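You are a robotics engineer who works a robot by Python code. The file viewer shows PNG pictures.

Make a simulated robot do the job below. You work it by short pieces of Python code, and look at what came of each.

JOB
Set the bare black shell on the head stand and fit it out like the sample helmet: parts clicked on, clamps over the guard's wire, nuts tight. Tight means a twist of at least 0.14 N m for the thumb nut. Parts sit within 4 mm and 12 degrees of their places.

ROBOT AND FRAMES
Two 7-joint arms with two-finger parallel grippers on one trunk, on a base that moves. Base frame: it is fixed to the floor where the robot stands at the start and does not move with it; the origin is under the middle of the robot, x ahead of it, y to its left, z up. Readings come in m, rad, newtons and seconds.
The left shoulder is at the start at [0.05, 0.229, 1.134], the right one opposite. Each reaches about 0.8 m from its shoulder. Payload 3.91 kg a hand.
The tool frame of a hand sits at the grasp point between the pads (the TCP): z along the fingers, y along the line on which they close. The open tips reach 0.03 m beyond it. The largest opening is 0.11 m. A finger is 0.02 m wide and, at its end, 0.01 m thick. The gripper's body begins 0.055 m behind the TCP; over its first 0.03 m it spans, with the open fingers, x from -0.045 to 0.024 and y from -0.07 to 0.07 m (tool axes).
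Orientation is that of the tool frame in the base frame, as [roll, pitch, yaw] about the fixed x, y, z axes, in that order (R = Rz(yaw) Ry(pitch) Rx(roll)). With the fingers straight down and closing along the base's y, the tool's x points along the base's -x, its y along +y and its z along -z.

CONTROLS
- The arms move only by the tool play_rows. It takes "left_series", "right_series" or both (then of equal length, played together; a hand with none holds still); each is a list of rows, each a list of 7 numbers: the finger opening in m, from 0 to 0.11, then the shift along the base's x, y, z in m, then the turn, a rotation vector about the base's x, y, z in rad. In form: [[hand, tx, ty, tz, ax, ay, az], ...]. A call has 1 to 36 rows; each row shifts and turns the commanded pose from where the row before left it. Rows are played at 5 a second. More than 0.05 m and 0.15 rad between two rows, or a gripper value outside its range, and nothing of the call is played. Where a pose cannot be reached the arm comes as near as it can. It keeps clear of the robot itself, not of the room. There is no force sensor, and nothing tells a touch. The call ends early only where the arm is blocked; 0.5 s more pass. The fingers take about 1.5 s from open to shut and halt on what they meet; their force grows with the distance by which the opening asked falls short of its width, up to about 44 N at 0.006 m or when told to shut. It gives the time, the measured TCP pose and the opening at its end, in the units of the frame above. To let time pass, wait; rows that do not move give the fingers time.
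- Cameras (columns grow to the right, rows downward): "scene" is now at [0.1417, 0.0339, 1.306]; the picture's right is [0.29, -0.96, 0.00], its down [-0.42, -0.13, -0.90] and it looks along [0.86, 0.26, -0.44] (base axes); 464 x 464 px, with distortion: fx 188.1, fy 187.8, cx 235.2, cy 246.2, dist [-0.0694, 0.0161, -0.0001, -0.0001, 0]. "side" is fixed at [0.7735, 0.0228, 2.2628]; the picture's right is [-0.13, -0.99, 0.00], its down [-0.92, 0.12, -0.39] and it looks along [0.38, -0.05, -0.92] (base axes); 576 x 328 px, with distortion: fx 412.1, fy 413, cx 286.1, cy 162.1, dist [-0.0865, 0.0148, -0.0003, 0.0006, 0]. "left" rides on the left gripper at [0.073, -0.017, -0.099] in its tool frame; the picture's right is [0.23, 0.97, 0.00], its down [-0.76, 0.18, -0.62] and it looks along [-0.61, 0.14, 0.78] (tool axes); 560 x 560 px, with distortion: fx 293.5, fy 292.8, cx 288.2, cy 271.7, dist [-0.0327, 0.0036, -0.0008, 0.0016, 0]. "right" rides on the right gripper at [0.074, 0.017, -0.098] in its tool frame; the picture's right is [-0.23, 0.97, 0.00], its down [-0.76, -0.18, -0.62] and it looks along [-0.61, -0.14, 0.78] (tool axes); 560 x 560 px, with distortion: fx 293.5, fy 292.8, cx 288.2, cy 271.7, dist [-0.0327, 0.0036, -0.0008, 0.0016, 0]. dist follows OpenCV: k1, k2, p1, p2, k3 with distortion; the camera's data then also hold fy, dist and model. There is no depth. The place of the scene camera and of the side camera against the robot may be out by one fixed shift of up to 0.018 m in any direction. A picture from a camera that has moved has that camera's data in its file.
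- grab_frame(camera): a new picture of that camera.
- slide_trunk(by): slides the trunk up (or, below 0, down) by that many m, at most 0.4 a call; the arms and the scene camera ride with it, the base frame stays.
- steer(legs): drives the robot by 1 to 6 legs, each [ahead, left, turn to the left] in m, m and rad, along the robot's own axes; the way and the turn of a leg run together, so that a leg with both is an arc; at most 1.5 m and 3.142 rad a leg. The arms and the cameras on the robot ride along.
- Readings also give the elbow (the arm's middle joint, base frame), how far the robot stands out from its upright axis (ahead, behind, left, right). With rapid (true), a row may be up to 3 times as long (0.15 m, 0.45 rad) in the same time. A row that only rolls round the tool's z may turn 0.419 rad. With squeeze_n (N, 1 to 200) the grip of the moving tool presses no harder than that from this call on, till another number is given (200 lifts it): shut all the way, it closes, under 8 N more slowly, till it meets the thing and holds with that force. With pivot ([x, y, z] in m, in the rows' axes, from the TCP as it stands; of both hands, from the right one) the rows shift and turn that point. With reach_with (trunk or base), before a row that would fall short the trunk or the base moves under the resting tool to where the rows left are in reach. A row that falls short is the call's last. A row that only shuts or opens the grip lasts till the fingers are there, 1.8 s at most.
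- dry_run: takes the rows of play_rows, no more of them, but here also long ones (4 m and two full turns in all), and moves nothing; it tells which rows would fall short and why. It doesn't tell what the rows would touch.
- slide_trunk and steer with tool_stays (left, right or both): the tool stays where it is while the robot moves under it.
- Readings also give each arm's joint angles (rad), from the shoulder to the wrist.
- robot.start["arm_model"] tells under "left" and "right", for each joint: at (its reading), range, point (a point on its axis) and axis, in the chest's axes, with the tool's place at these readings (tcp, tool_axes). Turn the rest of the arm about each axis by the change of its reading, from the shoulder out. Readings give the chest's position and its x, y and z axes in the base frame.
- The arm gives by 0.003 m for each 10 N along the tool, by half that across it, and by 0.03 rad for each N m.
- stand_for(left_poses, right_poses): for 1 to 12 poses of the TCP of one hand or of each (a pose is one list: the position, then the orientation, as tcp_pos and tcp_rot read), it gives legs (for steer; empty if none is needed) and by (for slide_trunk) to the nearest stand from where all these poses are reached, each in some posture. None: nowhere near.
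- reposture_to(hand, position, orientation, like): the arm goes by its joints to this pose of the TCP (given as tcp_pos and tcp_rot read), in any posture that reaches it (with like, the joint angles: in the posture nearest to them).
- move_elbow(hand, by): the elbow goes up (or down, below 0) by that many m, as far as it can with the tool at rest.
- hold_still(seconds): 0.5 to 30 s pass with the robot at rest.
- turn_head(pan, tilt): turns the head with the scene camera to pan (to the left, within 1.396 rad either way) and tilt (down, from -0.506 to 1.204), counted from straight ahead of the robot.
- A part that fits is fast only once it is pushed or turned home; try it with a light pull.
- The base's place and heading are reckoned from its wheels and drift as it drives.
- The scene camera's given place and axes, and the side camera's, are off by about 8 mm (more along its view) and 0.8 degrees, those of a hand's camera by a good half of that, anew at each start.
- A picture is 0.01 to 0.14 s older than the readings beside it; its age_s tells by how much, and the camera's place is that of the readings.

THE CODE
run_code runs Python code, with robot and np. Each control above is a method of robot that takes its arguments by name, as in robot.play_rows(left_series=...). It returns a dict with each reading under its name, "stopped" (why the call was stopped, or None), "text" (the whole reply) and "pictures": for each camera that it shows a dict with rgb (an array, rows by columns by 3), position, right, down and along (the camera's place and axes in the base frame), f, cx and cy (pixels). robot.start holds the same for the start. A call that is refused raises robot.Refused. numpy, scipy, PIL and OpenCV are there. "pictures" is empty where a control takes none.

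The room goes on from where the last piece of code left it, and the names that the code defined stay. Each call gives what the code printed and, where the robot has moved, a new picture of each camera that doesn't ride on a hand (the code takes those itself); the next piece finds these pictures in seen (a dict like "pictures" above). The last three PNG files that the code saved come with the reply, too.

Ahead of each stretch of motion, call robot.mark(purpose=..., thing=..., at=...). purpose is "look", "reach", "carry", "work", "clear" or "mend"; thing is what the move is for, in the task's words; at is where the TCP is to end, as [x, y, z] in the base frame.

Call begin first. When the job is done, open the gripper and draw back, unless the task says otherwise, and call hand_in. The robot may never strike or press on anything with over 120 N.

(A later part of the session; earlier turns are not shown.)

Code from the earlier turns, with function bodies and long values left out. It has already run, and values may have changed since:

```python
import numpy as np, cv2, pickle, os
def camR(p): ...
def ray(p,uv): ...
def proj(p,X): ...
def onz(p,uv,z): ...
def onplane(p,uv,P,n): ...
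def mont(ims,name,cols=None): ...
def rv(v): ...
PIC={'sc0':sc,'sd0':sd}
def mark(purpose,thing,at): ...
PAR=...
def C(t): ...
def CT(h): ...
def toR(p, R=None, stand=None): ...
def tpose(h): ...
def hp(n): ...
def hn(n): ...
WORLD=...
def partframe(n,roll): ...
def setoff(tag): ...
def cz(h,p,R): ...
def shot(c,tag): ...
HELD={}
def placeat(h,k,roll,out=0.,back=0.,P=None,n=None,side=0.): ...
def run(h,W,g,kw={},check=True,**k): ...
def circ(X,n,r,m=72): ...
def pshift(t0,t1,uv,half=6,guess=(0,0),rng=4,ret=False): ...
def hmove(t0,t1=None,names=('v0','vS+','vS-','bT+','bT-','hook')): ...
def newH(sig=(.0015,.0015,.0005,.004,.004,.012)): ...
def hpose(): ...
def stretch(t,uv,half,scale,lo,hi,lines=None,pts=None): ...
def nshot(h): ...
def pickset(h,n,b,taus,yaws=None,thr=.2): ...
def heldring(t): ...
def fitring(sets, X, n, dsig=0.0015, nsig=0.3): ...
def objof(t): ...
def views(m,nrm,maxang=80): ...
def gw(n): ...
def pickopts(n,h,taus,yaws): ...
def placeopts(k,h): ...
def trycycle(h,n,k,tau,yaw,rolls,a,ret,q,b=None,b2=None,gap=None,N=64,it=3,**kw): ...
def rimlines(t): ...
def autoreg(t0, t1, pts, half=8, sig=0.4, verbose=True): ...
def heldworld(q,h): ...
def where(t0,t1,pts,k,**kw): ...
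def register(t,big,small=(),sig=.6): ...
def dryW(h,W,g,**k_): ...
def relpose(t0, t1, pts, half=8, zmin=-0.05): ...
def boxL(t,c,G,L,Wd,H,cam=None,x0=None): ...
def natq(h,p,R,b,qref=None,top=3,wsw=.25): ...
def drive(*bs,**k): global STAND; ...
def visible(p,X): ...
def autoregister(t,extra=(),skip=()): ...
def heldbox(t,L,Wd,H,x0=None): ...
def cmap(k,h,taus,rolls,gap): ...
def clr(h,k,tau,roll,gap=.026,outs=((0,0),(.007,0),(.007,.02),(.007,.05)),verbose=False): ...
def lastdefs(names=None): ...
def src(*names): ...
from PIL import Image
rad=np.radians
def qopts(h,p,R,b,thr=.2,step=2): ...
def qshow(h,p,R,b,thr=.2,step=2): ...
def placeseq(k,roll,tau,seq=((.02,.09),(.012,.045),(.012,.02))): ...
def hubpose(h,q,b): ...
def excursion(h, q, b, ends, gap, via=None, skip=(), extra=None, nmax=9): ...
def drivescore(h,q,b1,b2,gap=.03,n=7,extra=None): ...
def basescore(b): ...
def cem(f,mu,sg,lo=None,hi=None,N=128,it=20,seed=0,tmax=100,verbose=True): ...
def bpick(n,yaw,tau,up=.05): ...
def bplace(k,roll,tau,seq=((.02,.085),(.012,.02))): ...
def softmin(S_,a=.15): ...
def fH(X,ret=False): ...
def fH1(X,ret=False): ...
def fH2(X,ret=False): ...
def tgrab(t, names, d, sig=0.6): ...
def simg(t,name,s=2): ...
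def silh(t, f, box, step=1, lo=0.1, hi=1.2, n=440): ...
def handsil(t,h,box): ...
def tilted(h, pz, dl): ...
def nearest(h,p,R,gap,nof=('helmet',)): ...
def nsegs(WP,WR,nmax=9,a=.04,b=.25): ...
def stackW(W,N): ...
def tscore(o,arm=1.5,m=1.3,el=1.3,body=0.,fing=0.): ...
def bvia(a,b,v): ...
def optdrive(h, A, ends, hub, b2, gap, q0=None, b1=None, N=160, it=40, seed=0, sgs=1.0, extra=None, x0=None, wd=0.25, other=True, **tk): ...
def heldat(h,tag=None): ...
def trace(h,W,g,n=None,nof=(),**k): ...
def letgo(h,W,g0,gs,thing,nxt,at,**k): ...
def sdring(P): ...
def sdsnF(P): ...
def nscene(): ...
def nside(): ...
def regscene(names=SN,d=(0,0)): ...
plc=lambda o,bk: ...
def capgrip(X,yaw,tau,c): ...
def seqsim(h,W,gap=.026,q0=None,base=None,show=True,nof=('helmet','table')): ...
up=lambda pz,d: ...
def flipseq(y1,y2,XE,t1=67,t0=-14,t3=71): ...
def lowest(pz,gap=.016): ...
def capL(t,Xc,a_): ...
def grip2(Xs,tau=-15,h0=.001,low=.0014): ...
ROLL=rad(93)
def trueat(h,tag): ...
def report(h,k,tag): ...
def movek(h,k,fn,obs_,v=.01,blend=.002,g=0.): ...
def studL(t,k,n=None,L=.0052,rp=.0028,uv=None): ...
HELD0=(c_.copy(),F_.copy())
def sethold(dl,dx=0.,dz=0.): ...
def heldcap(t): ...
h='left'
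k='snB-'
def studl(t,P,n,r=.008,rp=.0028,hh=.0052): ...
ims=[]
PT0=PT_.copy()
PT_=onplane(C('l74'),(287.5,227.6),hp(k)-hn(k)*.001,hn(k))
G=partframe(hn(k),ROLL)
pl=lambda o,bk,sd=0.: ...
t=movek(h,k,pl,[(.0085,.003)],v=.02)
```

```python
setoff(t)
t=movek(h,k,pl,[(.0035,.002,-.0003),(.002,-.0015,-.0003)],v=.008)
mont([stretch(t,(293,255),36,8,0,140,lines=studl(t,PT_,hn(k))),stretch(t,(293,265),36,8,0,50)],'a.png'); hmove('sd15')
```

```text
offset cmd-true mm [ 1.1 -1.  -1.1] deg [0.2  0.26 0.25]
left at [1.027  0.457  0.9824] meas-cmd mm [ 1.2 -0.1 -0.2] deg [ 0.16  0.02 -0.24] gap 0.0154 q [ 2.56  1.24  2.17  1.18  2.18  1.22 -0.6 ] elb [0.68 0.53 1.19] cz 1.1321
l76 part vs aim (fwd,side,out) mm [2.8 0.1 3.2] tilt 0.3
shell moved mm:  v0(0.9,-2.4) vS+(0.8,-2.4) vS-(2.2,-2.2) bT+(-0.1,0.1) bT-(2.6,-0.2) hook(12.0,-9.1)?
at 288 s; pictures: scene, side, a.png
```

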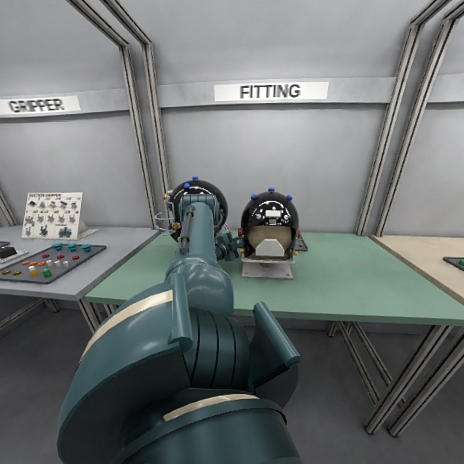

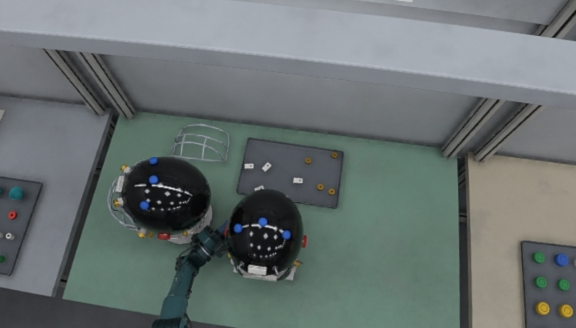

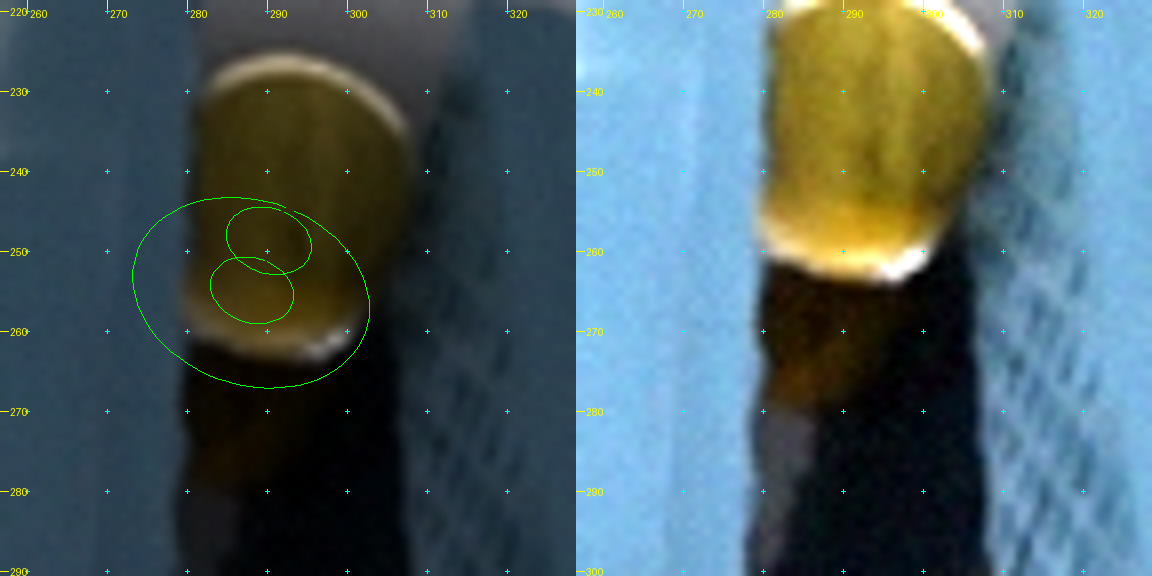

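```python
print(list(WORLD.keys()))
for n in ['pshift','C','campose_tool','proj','ray','camR','CT']: src(n)
simg('l76','a.png',2)
```

```text
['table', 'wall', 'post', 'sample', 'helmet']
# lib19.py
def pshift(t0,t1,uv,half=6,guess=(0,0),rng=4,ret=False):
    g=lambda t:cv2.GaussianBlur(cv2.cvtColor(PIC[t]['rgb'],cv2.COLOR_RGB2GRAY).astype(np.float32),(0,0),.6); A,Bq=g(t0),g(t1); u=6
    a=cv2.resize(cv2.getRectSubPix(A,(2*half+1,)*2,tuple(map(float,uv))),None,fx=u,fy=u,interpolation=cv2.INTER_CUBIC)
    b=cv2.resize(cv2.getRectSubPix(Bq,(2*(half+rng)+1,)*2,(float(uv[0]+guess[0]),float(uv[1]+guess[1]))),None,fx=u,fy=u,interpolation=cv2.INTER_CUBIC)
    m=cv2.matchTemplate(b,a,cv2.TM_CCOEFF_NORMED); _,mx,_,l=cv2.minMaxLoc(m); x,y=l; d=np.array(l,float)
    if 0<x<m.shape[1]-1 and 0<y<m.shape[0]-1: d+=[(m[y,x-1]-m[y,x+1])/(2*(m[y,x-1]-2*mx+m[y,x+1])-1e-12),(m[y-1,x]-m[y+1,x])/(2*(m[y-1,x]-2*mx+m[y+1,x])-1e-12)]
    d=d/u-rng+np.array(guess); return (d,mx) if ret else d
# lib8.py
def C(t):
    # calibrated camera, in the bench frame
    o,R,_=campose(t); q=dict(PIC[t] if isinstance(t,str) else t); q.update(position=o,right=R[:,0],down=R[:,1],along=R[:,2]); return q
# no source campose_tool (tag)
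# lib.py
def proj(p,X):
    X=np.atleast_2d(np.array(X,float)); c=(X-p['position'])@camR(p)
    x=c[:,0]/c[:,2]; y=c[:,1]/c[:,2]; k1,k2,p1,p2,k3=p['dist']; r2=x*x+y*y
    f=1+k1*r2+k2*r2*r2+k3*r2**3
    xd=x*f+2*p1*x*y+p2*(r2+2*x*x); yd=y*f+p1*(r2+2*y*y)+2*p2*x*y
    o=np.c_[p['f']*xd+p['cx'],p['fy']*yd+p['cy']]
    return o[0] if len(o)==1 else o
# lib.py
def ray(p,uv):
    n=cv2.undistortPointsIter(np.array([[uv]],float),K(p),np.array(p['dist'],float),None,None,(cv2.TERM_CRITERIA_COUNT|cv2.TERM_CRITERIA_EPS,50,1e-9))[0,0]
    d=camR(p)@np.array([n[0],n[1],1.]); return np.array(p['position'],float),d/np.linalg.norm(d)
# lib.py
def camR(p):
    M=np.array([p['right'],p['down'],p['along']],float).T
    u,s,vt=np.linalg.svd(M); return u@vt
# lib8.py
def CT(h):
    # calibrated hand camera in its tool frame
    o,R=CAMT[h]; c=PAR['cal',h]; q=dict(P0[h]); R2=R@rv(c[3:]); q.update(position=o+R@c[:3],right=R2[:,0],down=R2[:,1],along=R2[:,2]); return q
at 288 s; pictures: a.png
```

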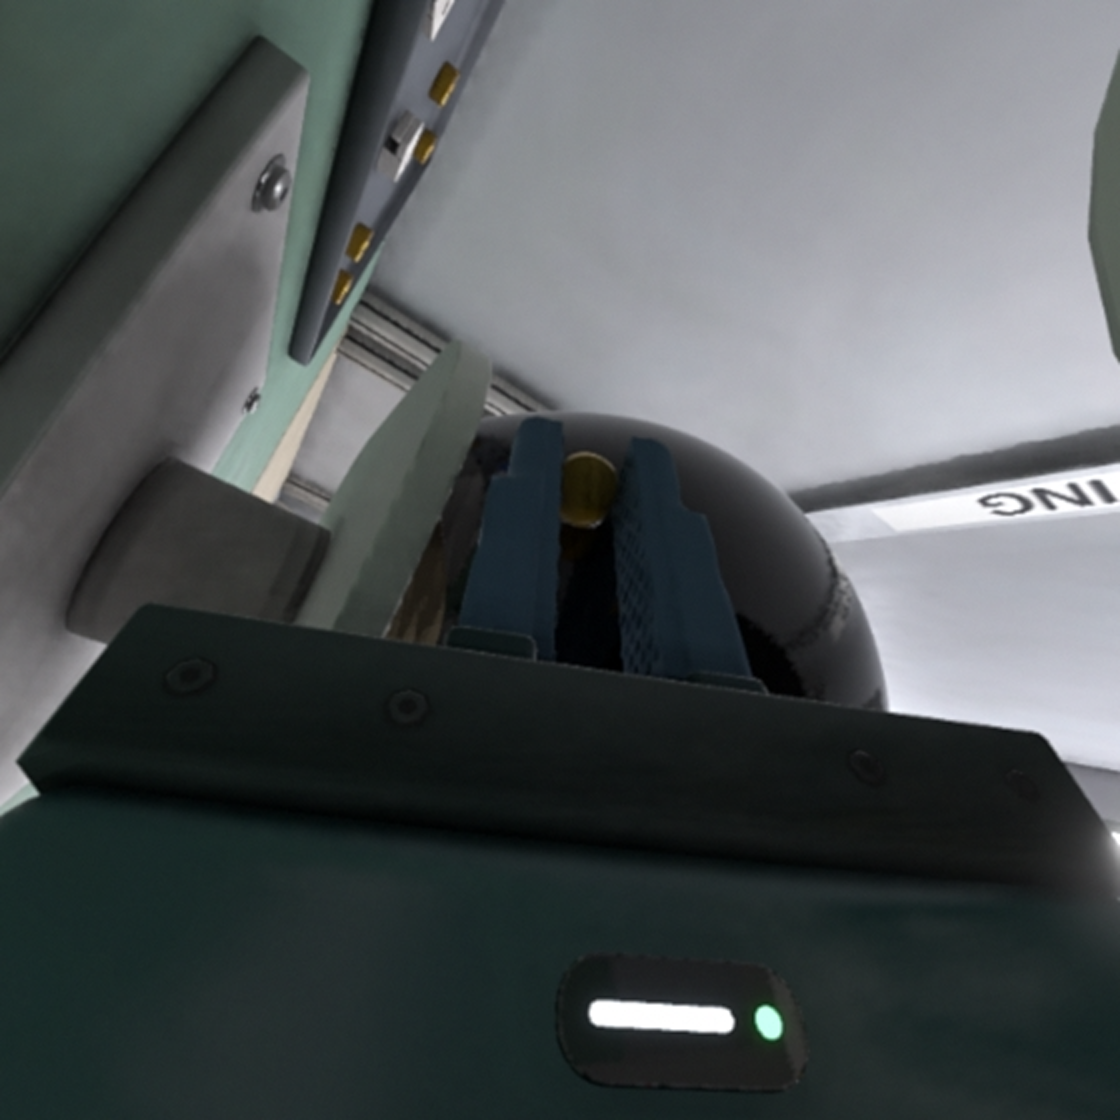

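```python
L26='''
from scipy.optimize import least_squares
def gray(t): return cv2.cvtColor(PIC[t]['rgb'],cv2.COLOR_RGB2GRAY)
def cast(p,U,hi=2.5,fs=None):
    Kk=np.array([[p['f'],0,p['cx']],[0,p['fy'],p['cy']],[0,0,1]]); xy=cv2.undistortPoints(np.array(U,float)[:,None],Kk,np.array(p['dist'],float))[:,0]; D=np.c_[xy,np.ones(len(xy))]@camR(p).T; D/=np.linalg.norm(D,axis=1)[:,None]
    s=np.full(len(U),.03); fs=fs or list(WORLD.values())
    for i in range(120):
        d=np.min([f(p['position']+D*s[:,None]) for f in fs],0); s=np.minimum(hi,s+np.clip(d,0,.2))
    return p['position']+D*s[:,None],s
def pnp(t,X,U,sig=.3,prior=(.003,.01)):
    p=C(t); R0=camR(p)
    def cam(x):
        R=rv(x[3:])@R0; q=dict(p); q.update(position=p['position']+x[:3],right=R[:,0],down=R[:,1],along=R[:,2]); return q
    r=least_squares(lambda x:np.r_[((proj(cam(x),X)-U)/sig).ravel(),x[:3]/prior[0],x[3:]/prior[1]],np.zeros(6),loss='soft_l1',x_scale=.001)
    return r.x,cam(r.x),r.fun[:-6].reshape(-1,2)*sig,np.linalg.inv(r.jac.T@r.jac)
'''
exec(L26)
U=np.array([(136,93),(131,21),(152,36),(222,42),(213,74),(179,121),(171,144),(150,179),(125,200),(500,251),(523,249),(548,245),(164,266),(197,72),(88,230),(170,176),(229,171)],float)
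X,s=cast(C('l76'),U); res=[]
for x,u,d in zip(X,U,s):
    g=proj(C('l75'),x)-u; dd,m=pshift('l76','l75',u,6,tuple(g),4,True); res.append(u+dd); print(u,x.round(3),'%.2f'%d,g.round(1),(dd-g).round(1),'%.2f'%m)
x,q,r,Cv=pnp('l75',X,np.array(res)); print(x*1e3,np.sqrt(np.diag(Cv))*1e3,np.abs(r).mean())
c=trueat(h,'l75')[0]; dc=x[:3]+np.cross(x[3:],c-C('l75')['position']); print('cap at l75, if l76 is right: extra',(G.T@dc*1e3).round(1))
```

```text
[136.  93.] [1.079 0.405 0.893] 0.17 [6.4 5.7] [0.7 4. ] 0.96
[131.  21.] [1.091 0.427 0.883] 0.16 [ 7.6 10.1] [0. 4.] 0.99
[152.  36.] [1.092 0.426 0.891] 0.16 [6.4 9.1] [0.3 4. ] 0.98
[222.  42.] [1.407 0.141 0.879] 0.58 [-2.  -0.3] [0.2 2.4] 0.98
[213.  74.] [1.44  0.035 0.882] 0.68 [-2.2 -1. ] [2.  0.7] 0.89
[179. 121.] [1.289 0.072 0.879] 0.56 [-1.5 -0.8] [1.  1.7] 0.89
[171. 144.] [1.072 0.394 0.915] 0.17 [4.4 3. ] [-4. -4.] 0.77
[150. 179.] [1.043 0.412 0.916] 0.14 [7.  2.4] [-4.  0.] 0.89
[125. 200.] [1.028 0.417 0.913] 0.14 [9.2 1.8] [-4.  -2.3] 0.48
[500. 251.] [1.44  0.187 1.654] 0.93 [-5.4 -2.8] [0.3 0. ] 0.93
[523. 249.] [1.44  0.236 1.659] 0.91 [-5.9 -2.8] [ 0.1 -0. ] 0.99
[548. 245.] [1.44  0.286 1.656] 0.89 [-6.6 -2.8] [-0.6 -0.4] 0.86
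[164. 266.] [1.01  0.42  0.937] 0.13 [ 7.6 -1.8] [-3.7  2.3] 0.98
[197.  72.] [1.293 0.187 0.879] 0.47 [-1.3  0.2] [0.8 2.5] 0.97
[ 88. 230.] [1.01  0.42  0.908] 0.13 [12.4  0.5] [-4.   2.7] 1.00
[170. 176.] [1.051 0.408 0.923] 0.15 [5.5 2.3] [1.8 1.7] 0.61
[229. 171.] [1.075 0.399 0.946] 0.17 [2.  1.7] [3.9 1.3] 0.96
[0.0193 2.1224 0.7843 3.6447 2.0093 0.6147] [0.3444 0.4819 0.4905 0.8766 1.6535 1.2409] 1.5290558030155534
cap at l75, if l76 is right: extra [-0.6 -0.9  1.6]
at 288 s; pictures: none, as the robot has not moved
```

```python
ims=[Image.fromarray(PIC[t]['rgb']).resize((840,840),Image.BICUBIC) for t in ['l72','l74','l75','l76']]
mont(ims,'a.png',2)
for t in ['l72','l74','l75','l76']: print(t,PIC[t].get('age_s'),C(t)['position'].round(4),[k_ for k_ in PIC[t].keys()])
```

```text
l72 0.126 [0.9885 0.5521 0.9247] ['position', 'right', 'down', 'along', 'f', 'cx', 'cy', 'fy', 'dist', 'model', 'age_s', 'rgb', 'cam', 'S', 'stand', 'orig', 'fused', 'cmd']
l74 0.129 [0.9706 0.5603 0.9263] ['position', 'right', 'down', 'along', 'f', 'cx', 'cy', 'fy', 'dist', 'model', 'age_s', 'rgb', 'cam', 'S', 'stand', 'orig', 'fused', 'cmd']
l75 0.115 [0.988  0.5514 0.9242] ['position', 'right', 'down', 'along', 'f', 'cx', 'cy', 'fy', 'dist', 'model', 'age_s', 'rgb', 'cam', 'S', 'stand', 'orig', 'fused', 'cmd']
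l76 0.117 [0.9907 0.5459 0.9284] ['position', 'right', 'down', 'along', 'f', 'cx', 'cy', 'fy', 'dist', 'model', 'age_s', 'rgb', 'cam', 'S', 'stand', 'orig', 'fused', 'cmd']
at 288 s; pictures: a.png
```

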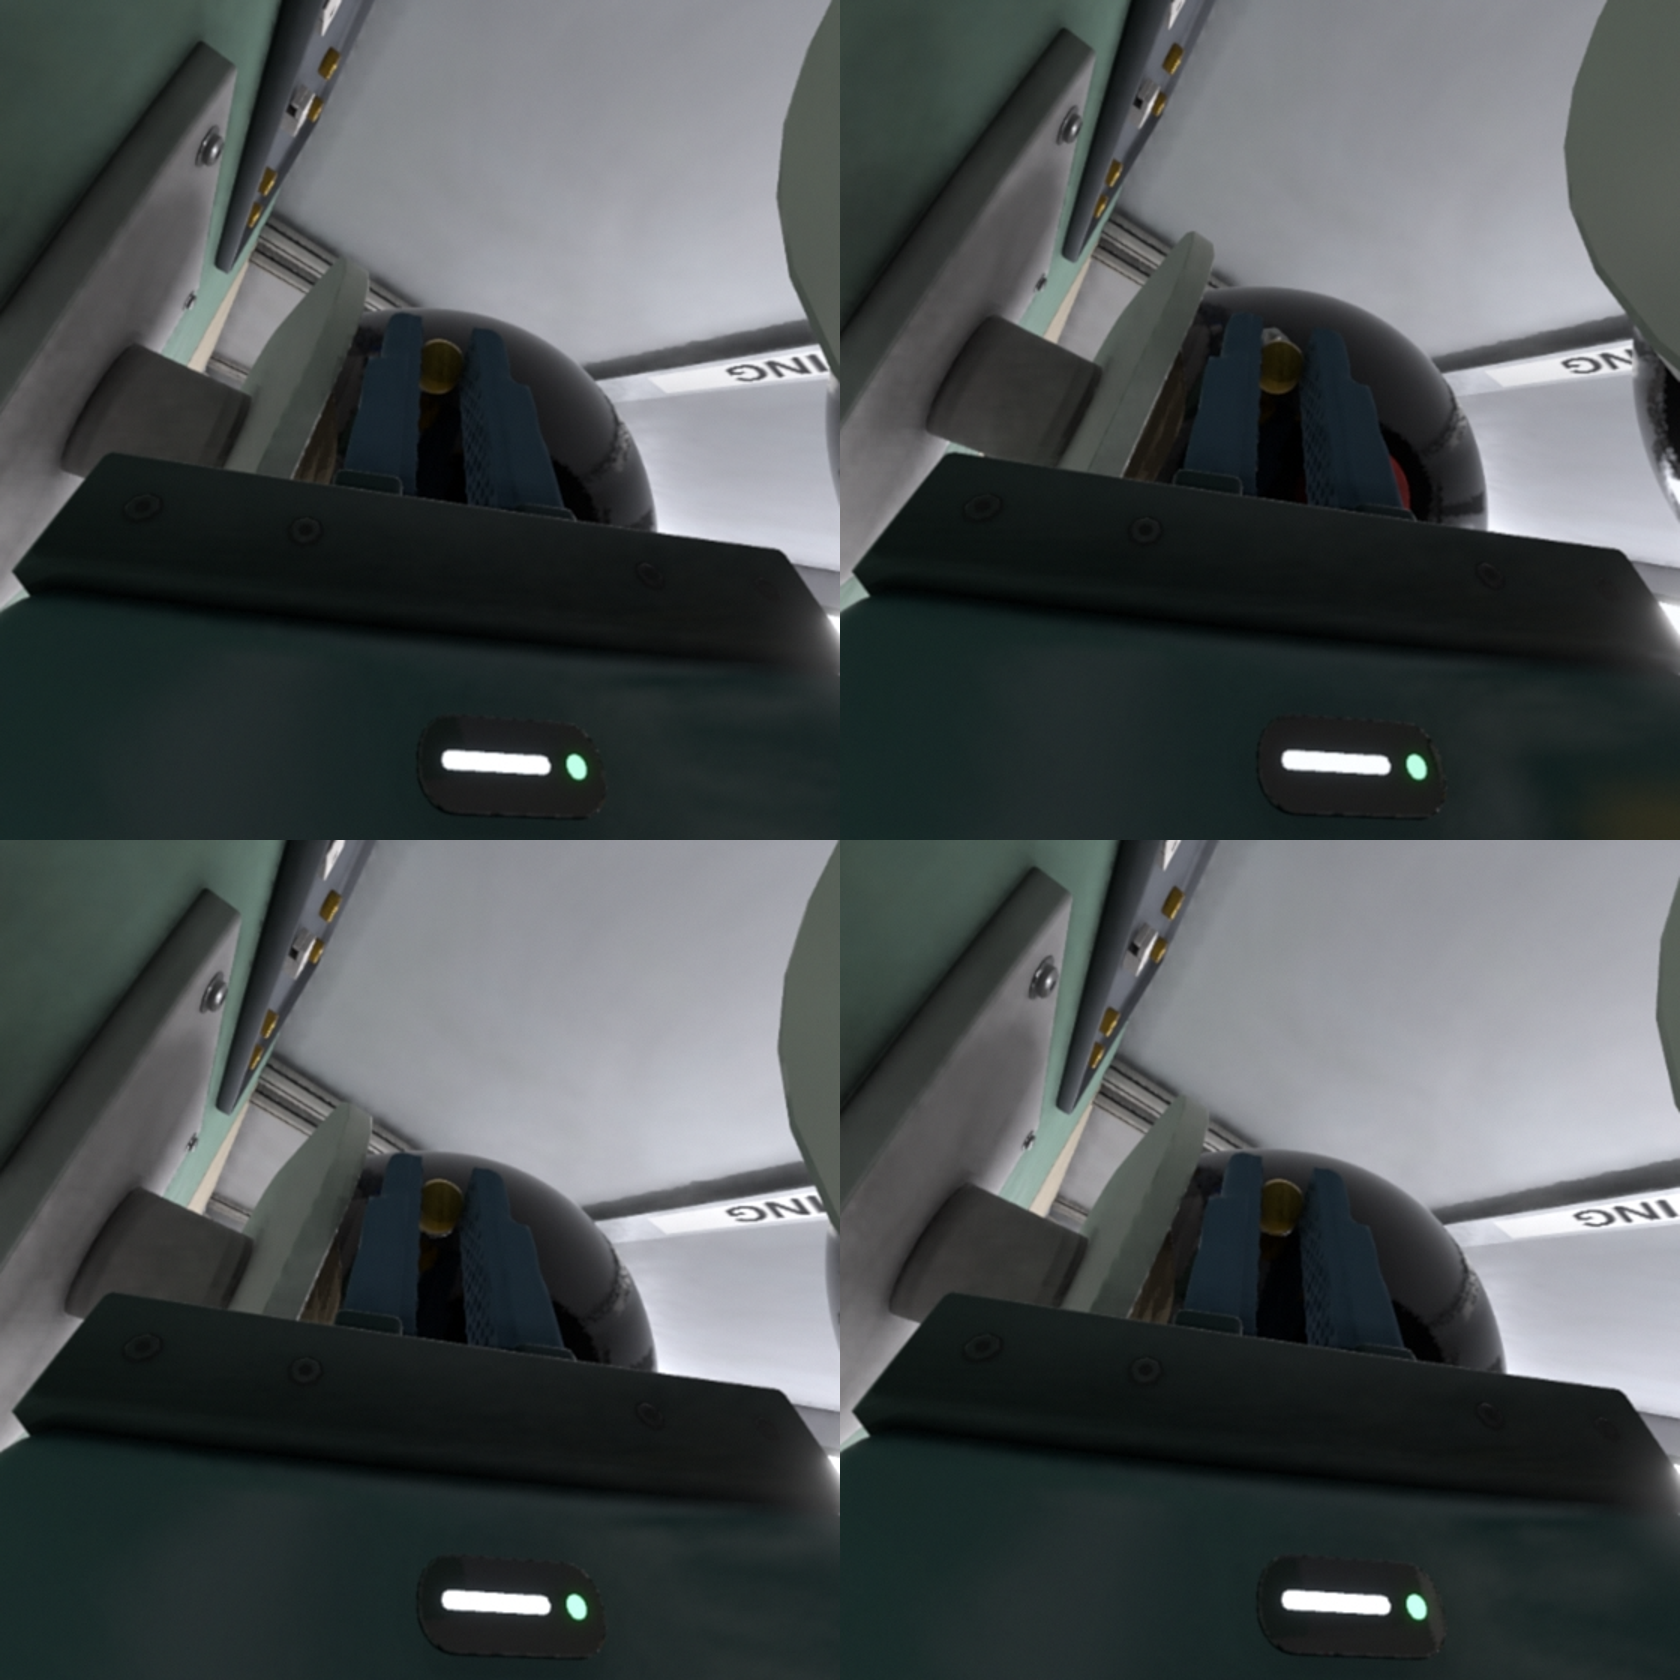

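```python
L26+='''
def miniBA(tags,ref,U,D0,sp=.0012,sr=.002,half=7,rng=10,thr=.9,sig=.25,show=True):
    p0=C(ref); U=np.array(U,float); Rr=np.array([ray(p0,u)[1] for u in U]); OBS=[]; CS={t:C(t) for t in tags}
    for j,u in enumerate(U):
        for i,t in enumerate(tags):
            if t==ref: OBS.append((i,j,u)); continue
            g=proj(CS[t],p0['position']+Rr[j]*D0[j])-u; dd,m=pshift(ref,t,u,half,tuple(g),rng,True)
            if m>thr and np.abs(dd-g).max()<rng-.5: OBS.append((i,j,u+dd))
    n=len(tags); I=np.array([o[0] for o in OBS]); J=np.array([o[1] for o in OBS]); Z=np.array([o[2] for o in OBS])
    def cams(x):
        o=[]
        for i,t in enumerate(tags):
            y=x[6*i:6*i+6]; R=rv(y[3:])@camR(CS[t]); q=dict(CS[t]); q.update(position=CS[t]['position']+y[:3],right=R[:,0],down=R[:,1],along=R[:,2]); o.append(q)
        return o
    def f(x):
        cs=cams(x); q=cs[tags.index(ref)]; X=q['position']+(Rr@camR(p0)@camR(q).T)/x[6*n:,None]; r=np.zeros((len(I),2))
        for i in range(n):
            m=I==i
            if m.any(): r[m]=(proj(cs[i],X[J[m]])-Z[m])/sig
        y=x[:6*n].reshape(n,6); return np.r_[r.ravel(),(y[:,:3]/sp).ravel(),(y[:,3:]/sr).ravel(),(x[6*n:]*np.array(D0)-1)/.3]
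    r=least_squares(f,np.r_[np.zeros(6*n),1/np.array(D0)],loss='soft_l1',x_scale=np.r_[[.001]*(6*n),[.1]*len(U)])
    if show: print('obs',len(I),'res px %.2f'%(np.abs(r.fun[:2*len(I)]).mean()*sig),'depths',(1/r.x[6*n:]).round(2))
    return dict(zip(tags,r.x[:6*n].reshape(n,6))),dict(zip(tags,cams(r.x)))
'''
exec(L26)
U=[(143,103),(137,33),(159,49),(220,44),(213,75),(179,123),(171,146),(150,180),(128,201),(495,248),(517,246),(167,264),(198,74),(90,233),(44,311),(235,175),(175,150),(246,185)]
D0=[.17,.17,.17,.55,.55,.5,.55,.55,.3,.93,.9,.2,.45,.2,.2,.17,1.,.17]
tags=['l66','l67','l68','l69','l70','l71','l72','l74','l75','l76']
dx,cs=miniBA(tags,'l75',U,D0)
for t in tags:
    c=trueat(h,t)[0]; x=dx[t]; dc=x[:3]+np.cross(x[3:],c-C(t)['position']); print(t,(G.T@(c-PT_)*1e3).round(1),'->',(G.T@(c+dc-PT_)*1e3).round(1),(x[3:]*57.3).round(2))
```

```text
obs 154 res px 0.26 depths [0.18 0.18 0.17 0.48 0.56 0.44 0.45 0.48 0.33 0.9  0.89 0.23 0.39 0.22 0.22 0.23 0.76 0.33]
l66 [-28.2  -2.6   9.4] -> [-27.9  -2.1   9.7] [-0.05 -0.01 -0.01]
l67 [0.7 0.8 8.2] -> [0.3 0.7 9.5] [-0.03  0.01  0.03]
l68 [-0.4  0.8 -2.2] -> [ 0.1  0.9 -2.9] [ 0.22  0.02 -0.28]
l69 [ 0.  -0.2  9.6] -> [-0.3 -0.4 11.2] [-0.03  0.15 -0.02]
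l70 [-1.3 -2.7  8. ] -> [-1.8 -1.4  8.4] [-0.02 -0.04 -0.01]
l71 [-2.7  0.9 -3.3] -> [-2.3 -0.  -3.9] [-0.02 -0.09  0.  ]
l72 [-2.5  0.1  8.6] -> [-3.  -0.3  7.3] [ 0.05 -0.05  0.01]
l74 [-22.2  -0.6   8.6] -> [-21.8  -0.4   8.4] [0.01 0.04 0.08]
l75 [-2.6  0.9  8.2] -> [-2.4  1.1  8.7] [ 0.01 -0.07 -0.01]
l76 [2.8 0.1 3.2] -> [ 2.  -0.4  2.2] [-0.02  0.06  0.05]
at 288 s; pictures: none, as the robot has not moved
```

```python
t=movek(h,k,pl,[(0.,-.003,-.0003),(-.004,-.0035,0.)],v=.008)
def vis(t,tags,ref='l75'):
    dx,cs=miniBA(list(tags)+[t],ref,U,D0,show=False)
    for t in list(tags)[-1:]+[t]:
        c=trueat(h,t)[0]; x=dx[t]; dc=x[:3]+np.cross(x[3:],c-C(t)['position']); print(t,'vision',(G.T@(c+dc-PT_)*1e3).round(1))
vis(t,['l68','l70','l71','l72','l74','l75','l76'])
mont([stretch(t,(293,255),36,8,0,140,lines=heldcap(t)),stretch(t,(293,255),36,8,0,140),stretch(t,(293,265),36,8,0,50)],'a.png'); hmove('sd15')
```

```text
left at [1.0247 0.4548 0.9826] meas-cmd mm [-0.8  3.6 -2.1] deg [ 0.19  0.34 -0.07] gap 0.0154 q [ 2.56  1.23  2.17  1.19  2.19  1.22 -0.61] elb [0.68 0.52 1.2 ] cz 1.132
l77 part vs aim (fwd,side,out) mm [3.  2.2 0.2] tilt 0.5
l76 vision [ 2.2 -0.1  2.7]
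l77 vision [2.9 1.3 0.2]
shell moved mm:  v0(0.5,-2.9) vS+(0.2,-3.0) vS-(1.8,-2.6) bT+(-0.2,0.4) bT-(2.4,-0.1) hook(12.0,-9.1)?
at 289 s; pictures: scene, side, a.png
```

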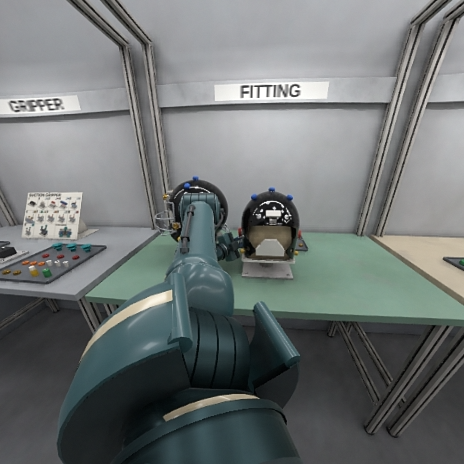

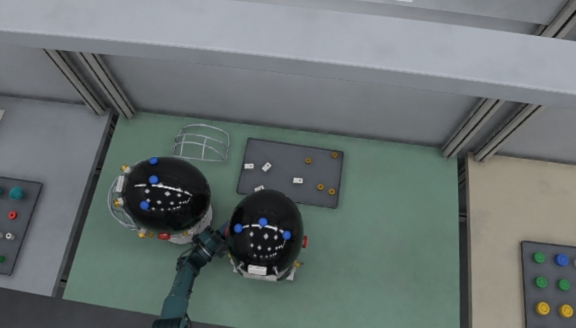

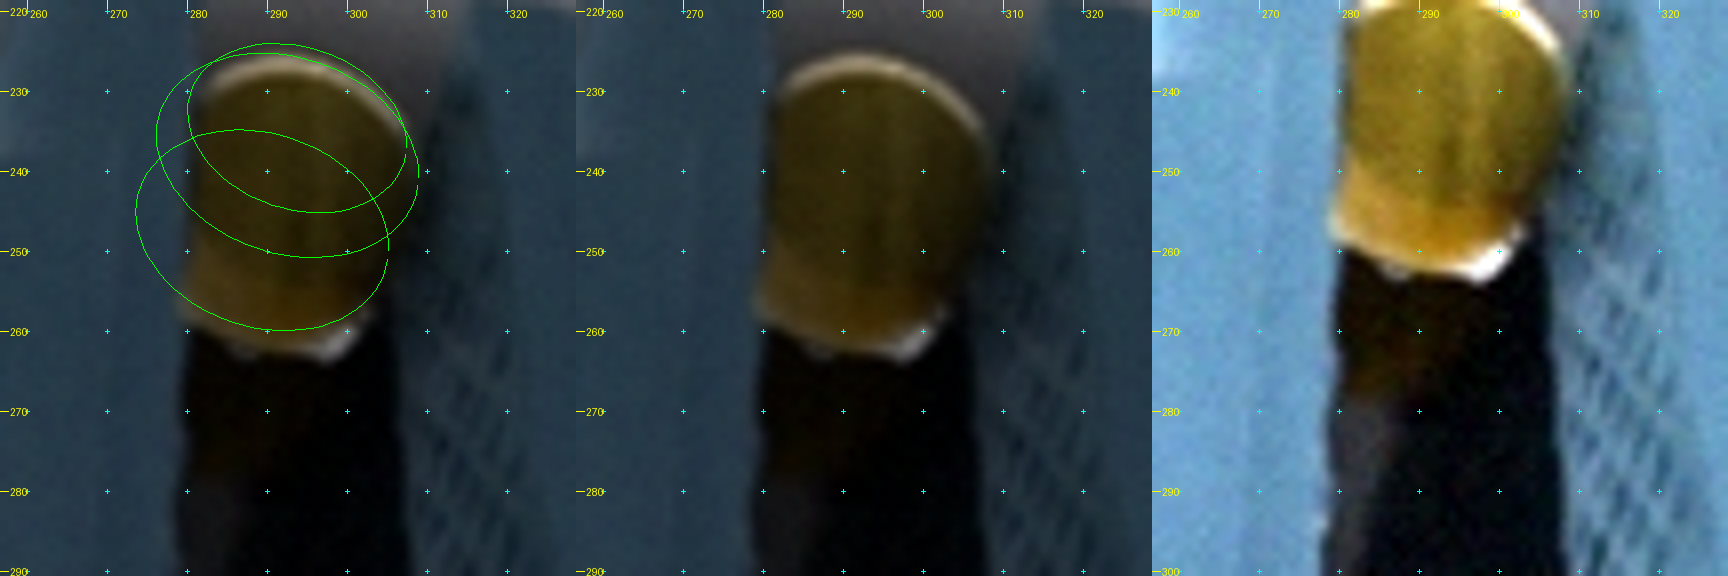

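```python
def refl_edge(c,n,gap,Rs=.11,wt=.0017,ns=None):
    q=CT('left'); ns=HELD0[1][:,2] if ns is None else ns; cen=c-ns*(gap+wt+Rs); o=q['position']
    xs=np.arange(279,300,1.); ys=np.arange(262,305,.25); U_=np.stack(np.meshgrid(xs,ys),-1).reshape(-1,2)
    Kk=np.array([[q['f'],0,q['cx']],[0,q['fy'],q['cy']],[0,0,1]]); xy=cv2.undistortPoints(U_[:,None],Kk,np.array(q['dist'],float))[:,0]; D=np.c_[xy,np.ones(len(xy))]@camR(q).T; D/=np.linalg.norm(D,axis=1)[:,None]
    b=D@(o-cen); s=-b-np.sqrt(b*b-((o-cen)@(o-cen)-Rs*Rs)); P=o+D*s[:,None]; N=(P-cen)/Rs; E=D-2*(D*N).sum(1)[:,None]*N
    hit=np.zeros(len(P),bool)
    for d in np.arange(0,.035,.0002):
        Y=P+E*d-c; z=Y@n; r=np.linalg.norm(Y-z[:,None]*n,axis=1); hit|=(z>0)&(z<.010)&(r<np.interp(z,[0,.0075,.01],[.0085,.0085,.007]))
    return U_[hit][:,1].max() if hit.any() else None
sethold(rad(20)); nT=HELD[h][1][:,2].copy(); HELD[h]=(np.array([-.0097,-.0002,.0296]),HELD0[1])
for Rs in(.09,.13):
  print('R',Rs)
  for g in (0,1,2,2.6,4,5.2,7,8.5,10): print(g,refl_edge(HELD0[0],HELD0[1][:,2],g*1e-3,Rs),refl_edge(HELD[h][0],nT,g*1e-3,Rs))
ims=[stretch(t,(290,275),22,8,0,32) for t in ['l67','l68','l69','l70','l71','l72','l75','l76','l77']]; mont(ims,'a.png',5)
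```

```text
R 0.09
0 272.5 270.0
1 274.0 271.5
2 275.5 273.0
2.6 276.25 274.0
4 278.25 275.75
5.2 280.0 277.5
7 282.25 279.75
8.5 284.25 281.75
10 286.0 283.5
R 0.13
0 273.5 271.0
1 275.25 272.75
2 276.75 274.25
2.6 277.75 275.25
4 279.75 277.25
5.2 281.5 279.0
7 284.0 281.5
8.5 286.0 283.75
10 288.0 285.75
at 289 s; pictures: a.png
```

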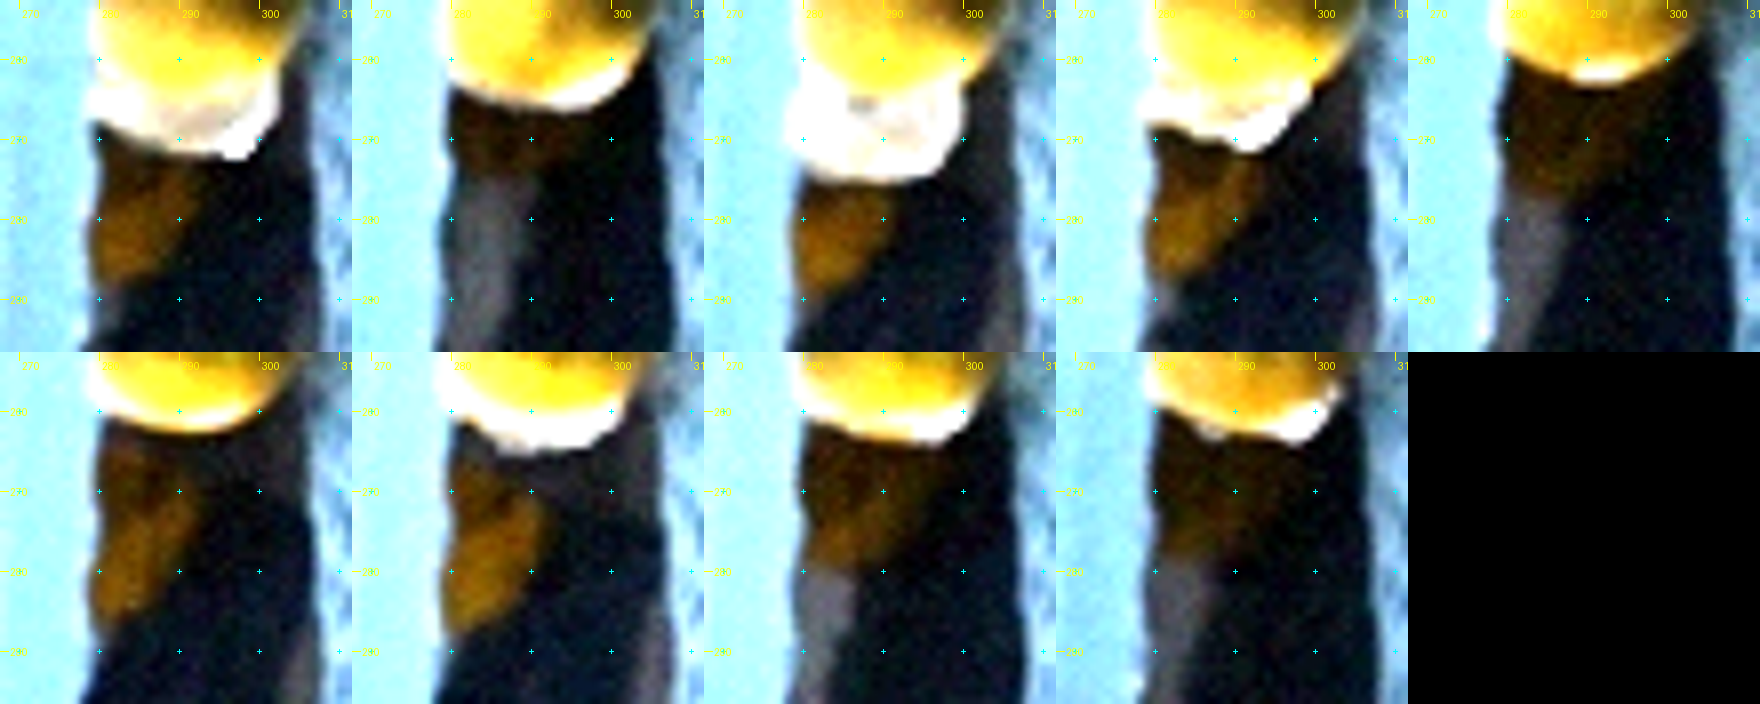

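```python
PT1=PT_.copy(); PT_=PT1+G@np.array([.0041,-.0001,-.0042])
print(nearest(h,*pl(.002,-.002),.0154))
t=movek(h,k,pl,[(.0035,0.,-.0005),(.002,-.0022,-.0005)],v=.008)
vis(t,['l68','l70','l71','l72','l74','l75','l76','l77'])
mont([stretch(t,(293,255),36,8,0,140),stretch(t,(290,275),22,8,0,32)],'a.png'); hmove('sd15')
```

```text
{'table': (28.7, [81, -17, -108]), 'sample': (18.1, [81, -17, -108]), 'helmet': (1.1, [-45, -22, -77])}
left at [1.0282 0.4529 0.9849] meas-cmd mm [-0.6  1.1  0.5] deg [ 0.21  0.18 -0.37] gap 0.0154 q [ 2.56  1.24  2.19  1.17  2.17  1.2  -0.6 ] elb [0.68 0.52 1.2 ] cz 1.1321
l78 part vs aim (fwd,side,out) mm [2.7 0.7 2.7] tilt 0.3
l77 vision [-1.1  1.5  4.4]
l78 vision [2.4 0.1 3.3]
shell moved mm:  v0(0.5,-3.1) vS+(-0.1,-3.5)? vS-(2.2,-2.5) bT+(-1.3,2.4) bT-(2.9,1.7) hook(11.7,-6.4)?
at 289 s; pictures: scene, side, a.png
```

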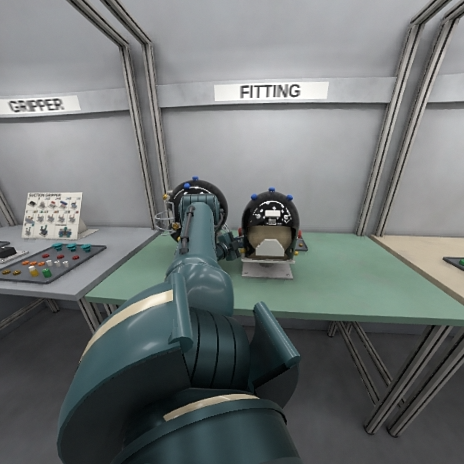

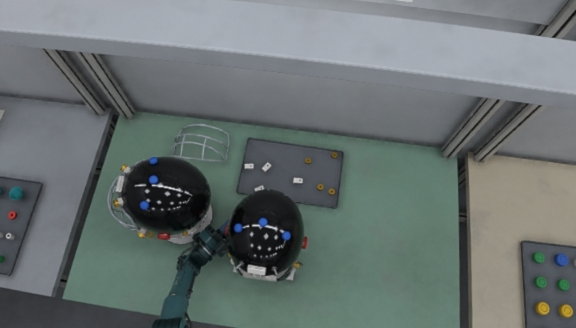

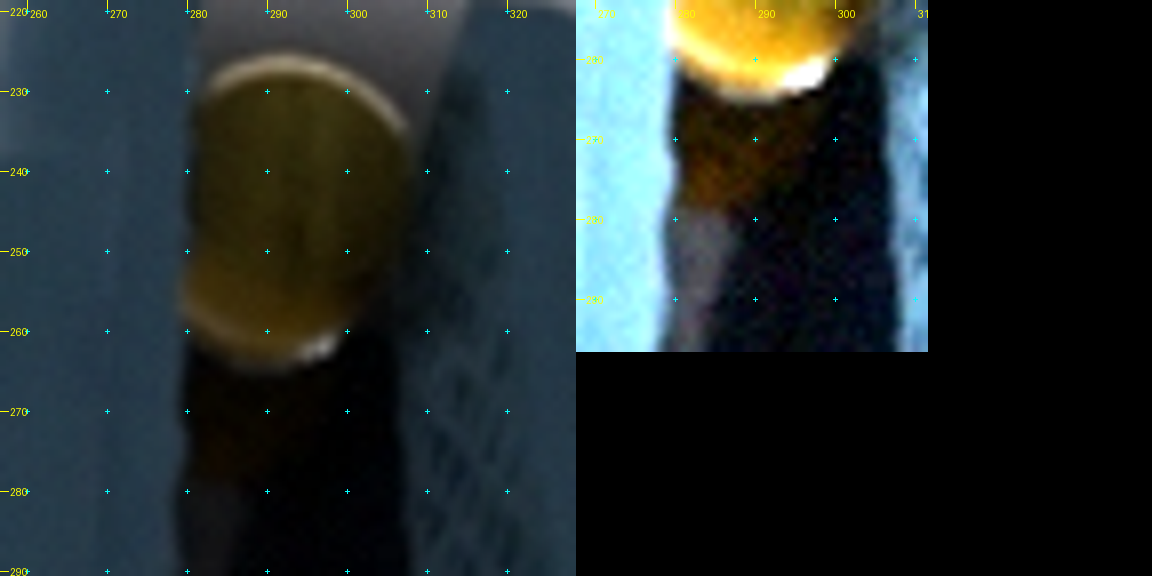

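```python
src('grip'); src('play'); src('go')
W=[tpose(h),cz(h,*pl(.0018,-.0078,-.0005))]
run(h,W,0.,kw=dict(squeeze_n=14),v=.006); t=nshot(h); report(h,k,t)
vis(t,['l68','l70','l71','l72','l74','l75','l76','l77','l78'])
mont([stretch(t,(293,255),36,8,0,140),stretch(t,(290,275),22,8,0,32)],'a.png'); hmove('sd15')
```

```text
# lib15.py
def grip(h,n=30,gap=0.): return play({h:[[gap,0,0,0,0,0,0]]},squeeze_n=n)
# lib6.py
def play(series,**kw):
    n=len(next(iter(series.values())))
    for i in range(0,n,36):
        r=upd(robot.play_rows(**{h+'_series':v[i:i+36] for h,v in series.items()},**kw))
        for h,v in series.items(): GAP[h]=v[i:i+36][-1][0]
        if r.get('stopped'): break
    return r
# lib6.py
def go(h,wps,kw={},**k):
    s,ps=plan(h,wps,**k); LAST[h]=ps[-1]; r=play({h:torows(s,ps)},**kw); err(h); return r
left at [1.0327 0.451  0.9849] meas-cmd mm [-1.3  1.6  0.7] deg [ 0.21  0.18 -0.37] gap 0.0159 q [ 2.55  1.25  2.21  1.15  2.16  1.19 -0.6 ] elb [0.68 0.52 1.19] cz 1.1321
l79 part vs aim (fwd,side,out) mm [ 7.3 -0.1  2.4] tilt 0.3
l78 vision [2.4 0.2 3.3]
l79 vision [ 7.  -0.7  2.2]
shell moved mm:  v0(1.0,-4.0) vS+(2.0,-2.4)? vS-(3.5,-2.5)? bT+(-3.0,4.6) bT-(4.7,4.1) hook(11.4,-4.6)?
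at 290 s; pictures: scene, side, a.png
```

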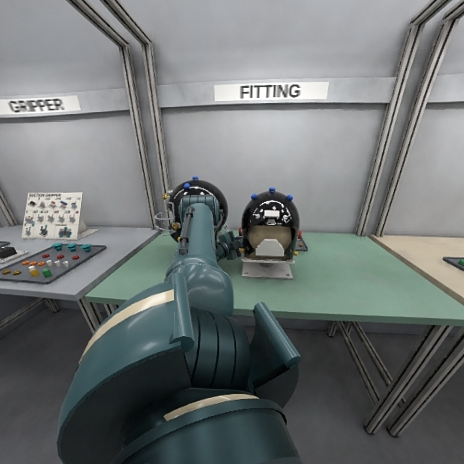

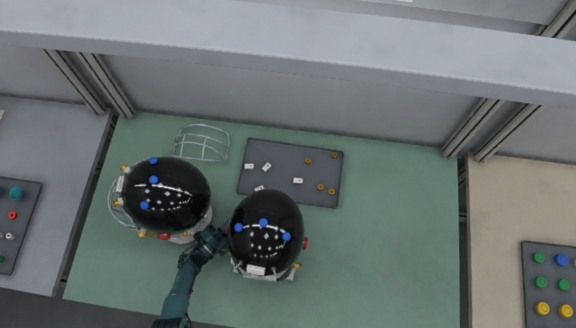

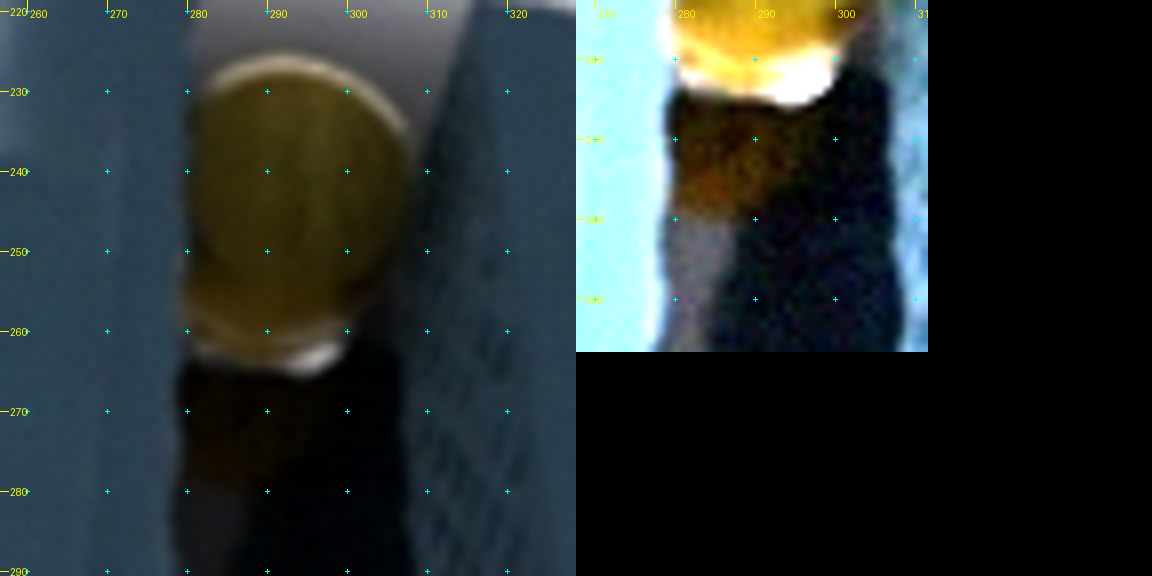

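```python
L26+='''
def hfit(t0,names=('v0','vS+','vS-','bT+','bT-'),t1=None,guess=None,thr=.85,half=4):
    # planar move of the shell between two side pictures
    if t1 is None: t1='_s'; shot('side','_s')
    p=C(t0); A=[];B=[]; c=H0c
    for n in names:
        X=HP0[n]; uv=proj(p,X); d,m=pshift(t0,t1,uv,half,ret=True); D=(onz(p,uv+d,X[2])-X)[:2]; print(n,(D*1e3).round(1),'%.2f'%m,end=' ')
        if m>thr: r=X-c; A+=[[1,0,-r[1]],[0,1,r[0]]]; B+=list(D)
    x=np.linalg.lstsq(np.array(A),np.array(B),rcond=None)[0]; print('->',(x[:2]*1e3).round(1),'yaw %.1f'%np.degrees(x[2])); return x
'''
exec(L26)
print(PAR['obj','H'],[ (n,hp(n).round(3)) for n in ('v0','vS+','bT+','snF-')])
HP0={n:hp(n).copy() for n in ('v0','vS+','vS-','bT+','bT-')}; H0c=PAR['obj','H'][:3].copy(); Hpar0=PAR['obj','H'].copy()
x=hfit('sd15')
N0=hn(k).copy()
newH(); PAR['obj','H'][:2]+=x[:2]; PAR['obj','H'][5]+=x[2]
print(hn(k),N0,(G.T@(hp(k)-PT_)*1e3).round(1))
pl=lambda o,bk,sd=0.:placeat(h,k,ROLL,o,bk,P=PT_,side=sd,n=N0)
for o,bk in [(.002,-.007),(0,-.007),(-.002,-.007),(-.003,-.008)]: print(nearest(h,*pl(o,bk),.0154))
print(np.linalg.norm(hp('snF-')-hp('snB-')),pl(0,-.007)[1].T@(hp('snF-')+hn('snF-')*.01-pl(0,-.007)[0]))
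```

```text
[ 0.994   0.328   1.0749 -0.0018 -0.0004  0.026 ] [('v0', array([0.994, 0.328, 1.2  ])), ('vS+', array([0.976, 0.266, 1.178])), ('bT+', array([0.891, 0.28 , 1.132])), ('snF-', array([0.931, 0.425, 0.979]))]
v0 [ 1. -4.] 0.97 vS+ [ 1.6 -2.8] 0.71 vS- [ 3.5 -2.6] 0.87 bT+ [-3.   4.6] 0.98 bT- [4.7 4. ] 0.98 -> [ 0.5 -3.7] yaw -4.2
[ 0.4091  0.8096 -0.4209] [ 0.3481  0.8377 -0.4209] [0.1 1.  1.4]
{'table': (28.4, [81, -17, -108]), 'sample': (17.1, [24, 61, -78]), 'helmet': (1.8, [-45, -22, -57])}
{'table': (29.3, [81, -17, -108]), 'sample': (18.5, [24, 61, -78]), 'helmet': (1.1, [-45, -22, -57])}
{'table': (30.1, [81, -17, -108]), 'sample': (19.8, [81, -17, -108]), 'helmet': (1.2, [-45, -22, -57])}
{'table': (30.5, [81, -17, -108]), 'sample': (19.9, [81, -17, -108]), 'helmet': (0.8, [-45, 0, -57])}
0.10936403680159966 [-0.05   -0.0261 -0.0814]
at 290 s; pictures: none, as the robot has not moved
```

```python
t=movek(h,k,pl,[(-.0055,-.007,.0005)],v=.006)
vis(t,['l68','l70','l71','l72','l74','l75','l76','l77','l78','l79'])
mont([stretch(t,(293,255),36,8,0,140),stretch(t,(290,275),22,8,0,32)],'a.png'); x=hfit('sd15')
```

```text
left at [1.0304 0.4481 0.9853] meas-cmd mm [-0.   4.9 -1.1] deg [ 0.56  0.17 -0.29] gap 0.0159 q [ 2.55  1.24  2.21  1.16  2.17  1.18 -0.61] elb [0.68 0.52 1.2 ] cz 1.1313
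l80 part vs aim (fwd,side,out) mm [6.5 1.7 0.1] tilt 4.1
l79 vision [ 6.9 -0.6  2.2]
l80 vision [7.  1.  0.2]
v0 [ 0.4 -4.1] 0.97 vS+ [ 1.  -3.2] 0.68 vS- [ 3.8 -2.1] 0.85 bT+ [-4.   5.3] 0.99 bT- [5.2 3.7] 0.99 -> [ 0.2 -3.9] yaw -4.6
at 291 s; pictures: scene, side, a.png
```

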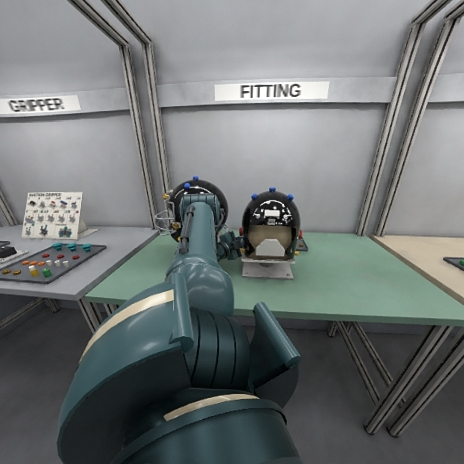

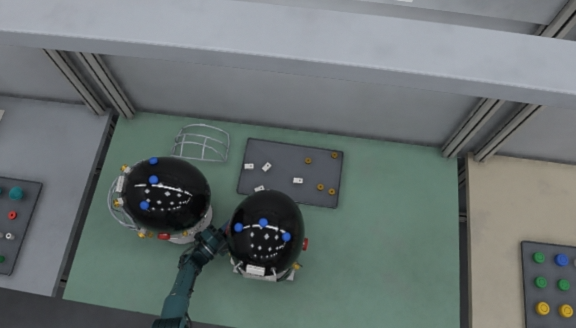

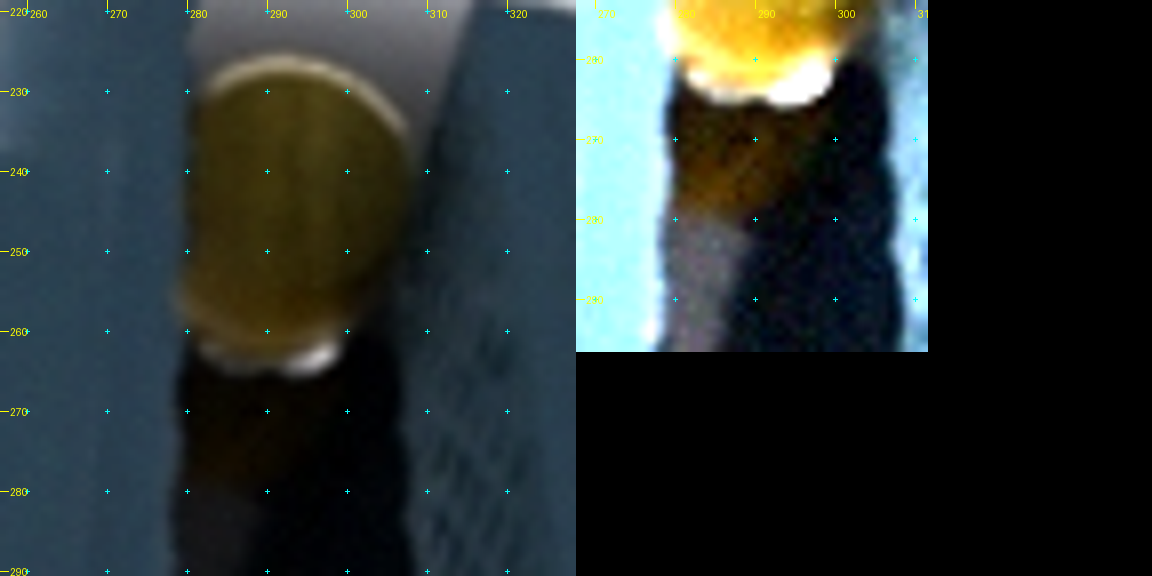

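```python
mark('mend','yellow snap cap',toR(pl(.009,.002)[0]))
t=movek(h,k,pl,[(0.0005,-.006,0.),(.001,.004,0.),(.011,.002,0.)],v=.012)
vis(t,['l68','l70','l71','l72','l74','l75','l76','l77','l79','l80'])
mont([stretch(t,(293,255),36,8,0,140),stretch(t,(290,275),22,8,0,32)],'a.png'); x=hfit('sd15')
```

```text
left at [1.0286 0.4639 0.9818] meas-cmd mm [0.6 3.1 1.5] deg [ 0.13 -0.02 -0.15] gap 0.0159 q [ 2.55  1.26  2.17  1.15  2.17  1.22 -0.58] elb [0.68 0.53 1.19] cz 1.1313
l81 part vs aim (fwd,side,out) mm [-2.5 -0.5 12.5] tilt 4.1
l80 vision [7.  1.  0.2]
l81 vision [-1.7 -0.2 12.8]
v0 [ 1.  -2.5] 0.98 vS+ [ 0.3 -2.5] 0.89 vS- [ 3.3 -2.2] 0.93 bT+ [-1.   3.1] 0.97 bT- [3.8 2.8] 0.99 -> [ 1.5 -2.5] yaw -2.6
at 292 s; pictures: scene, side, a.png
```

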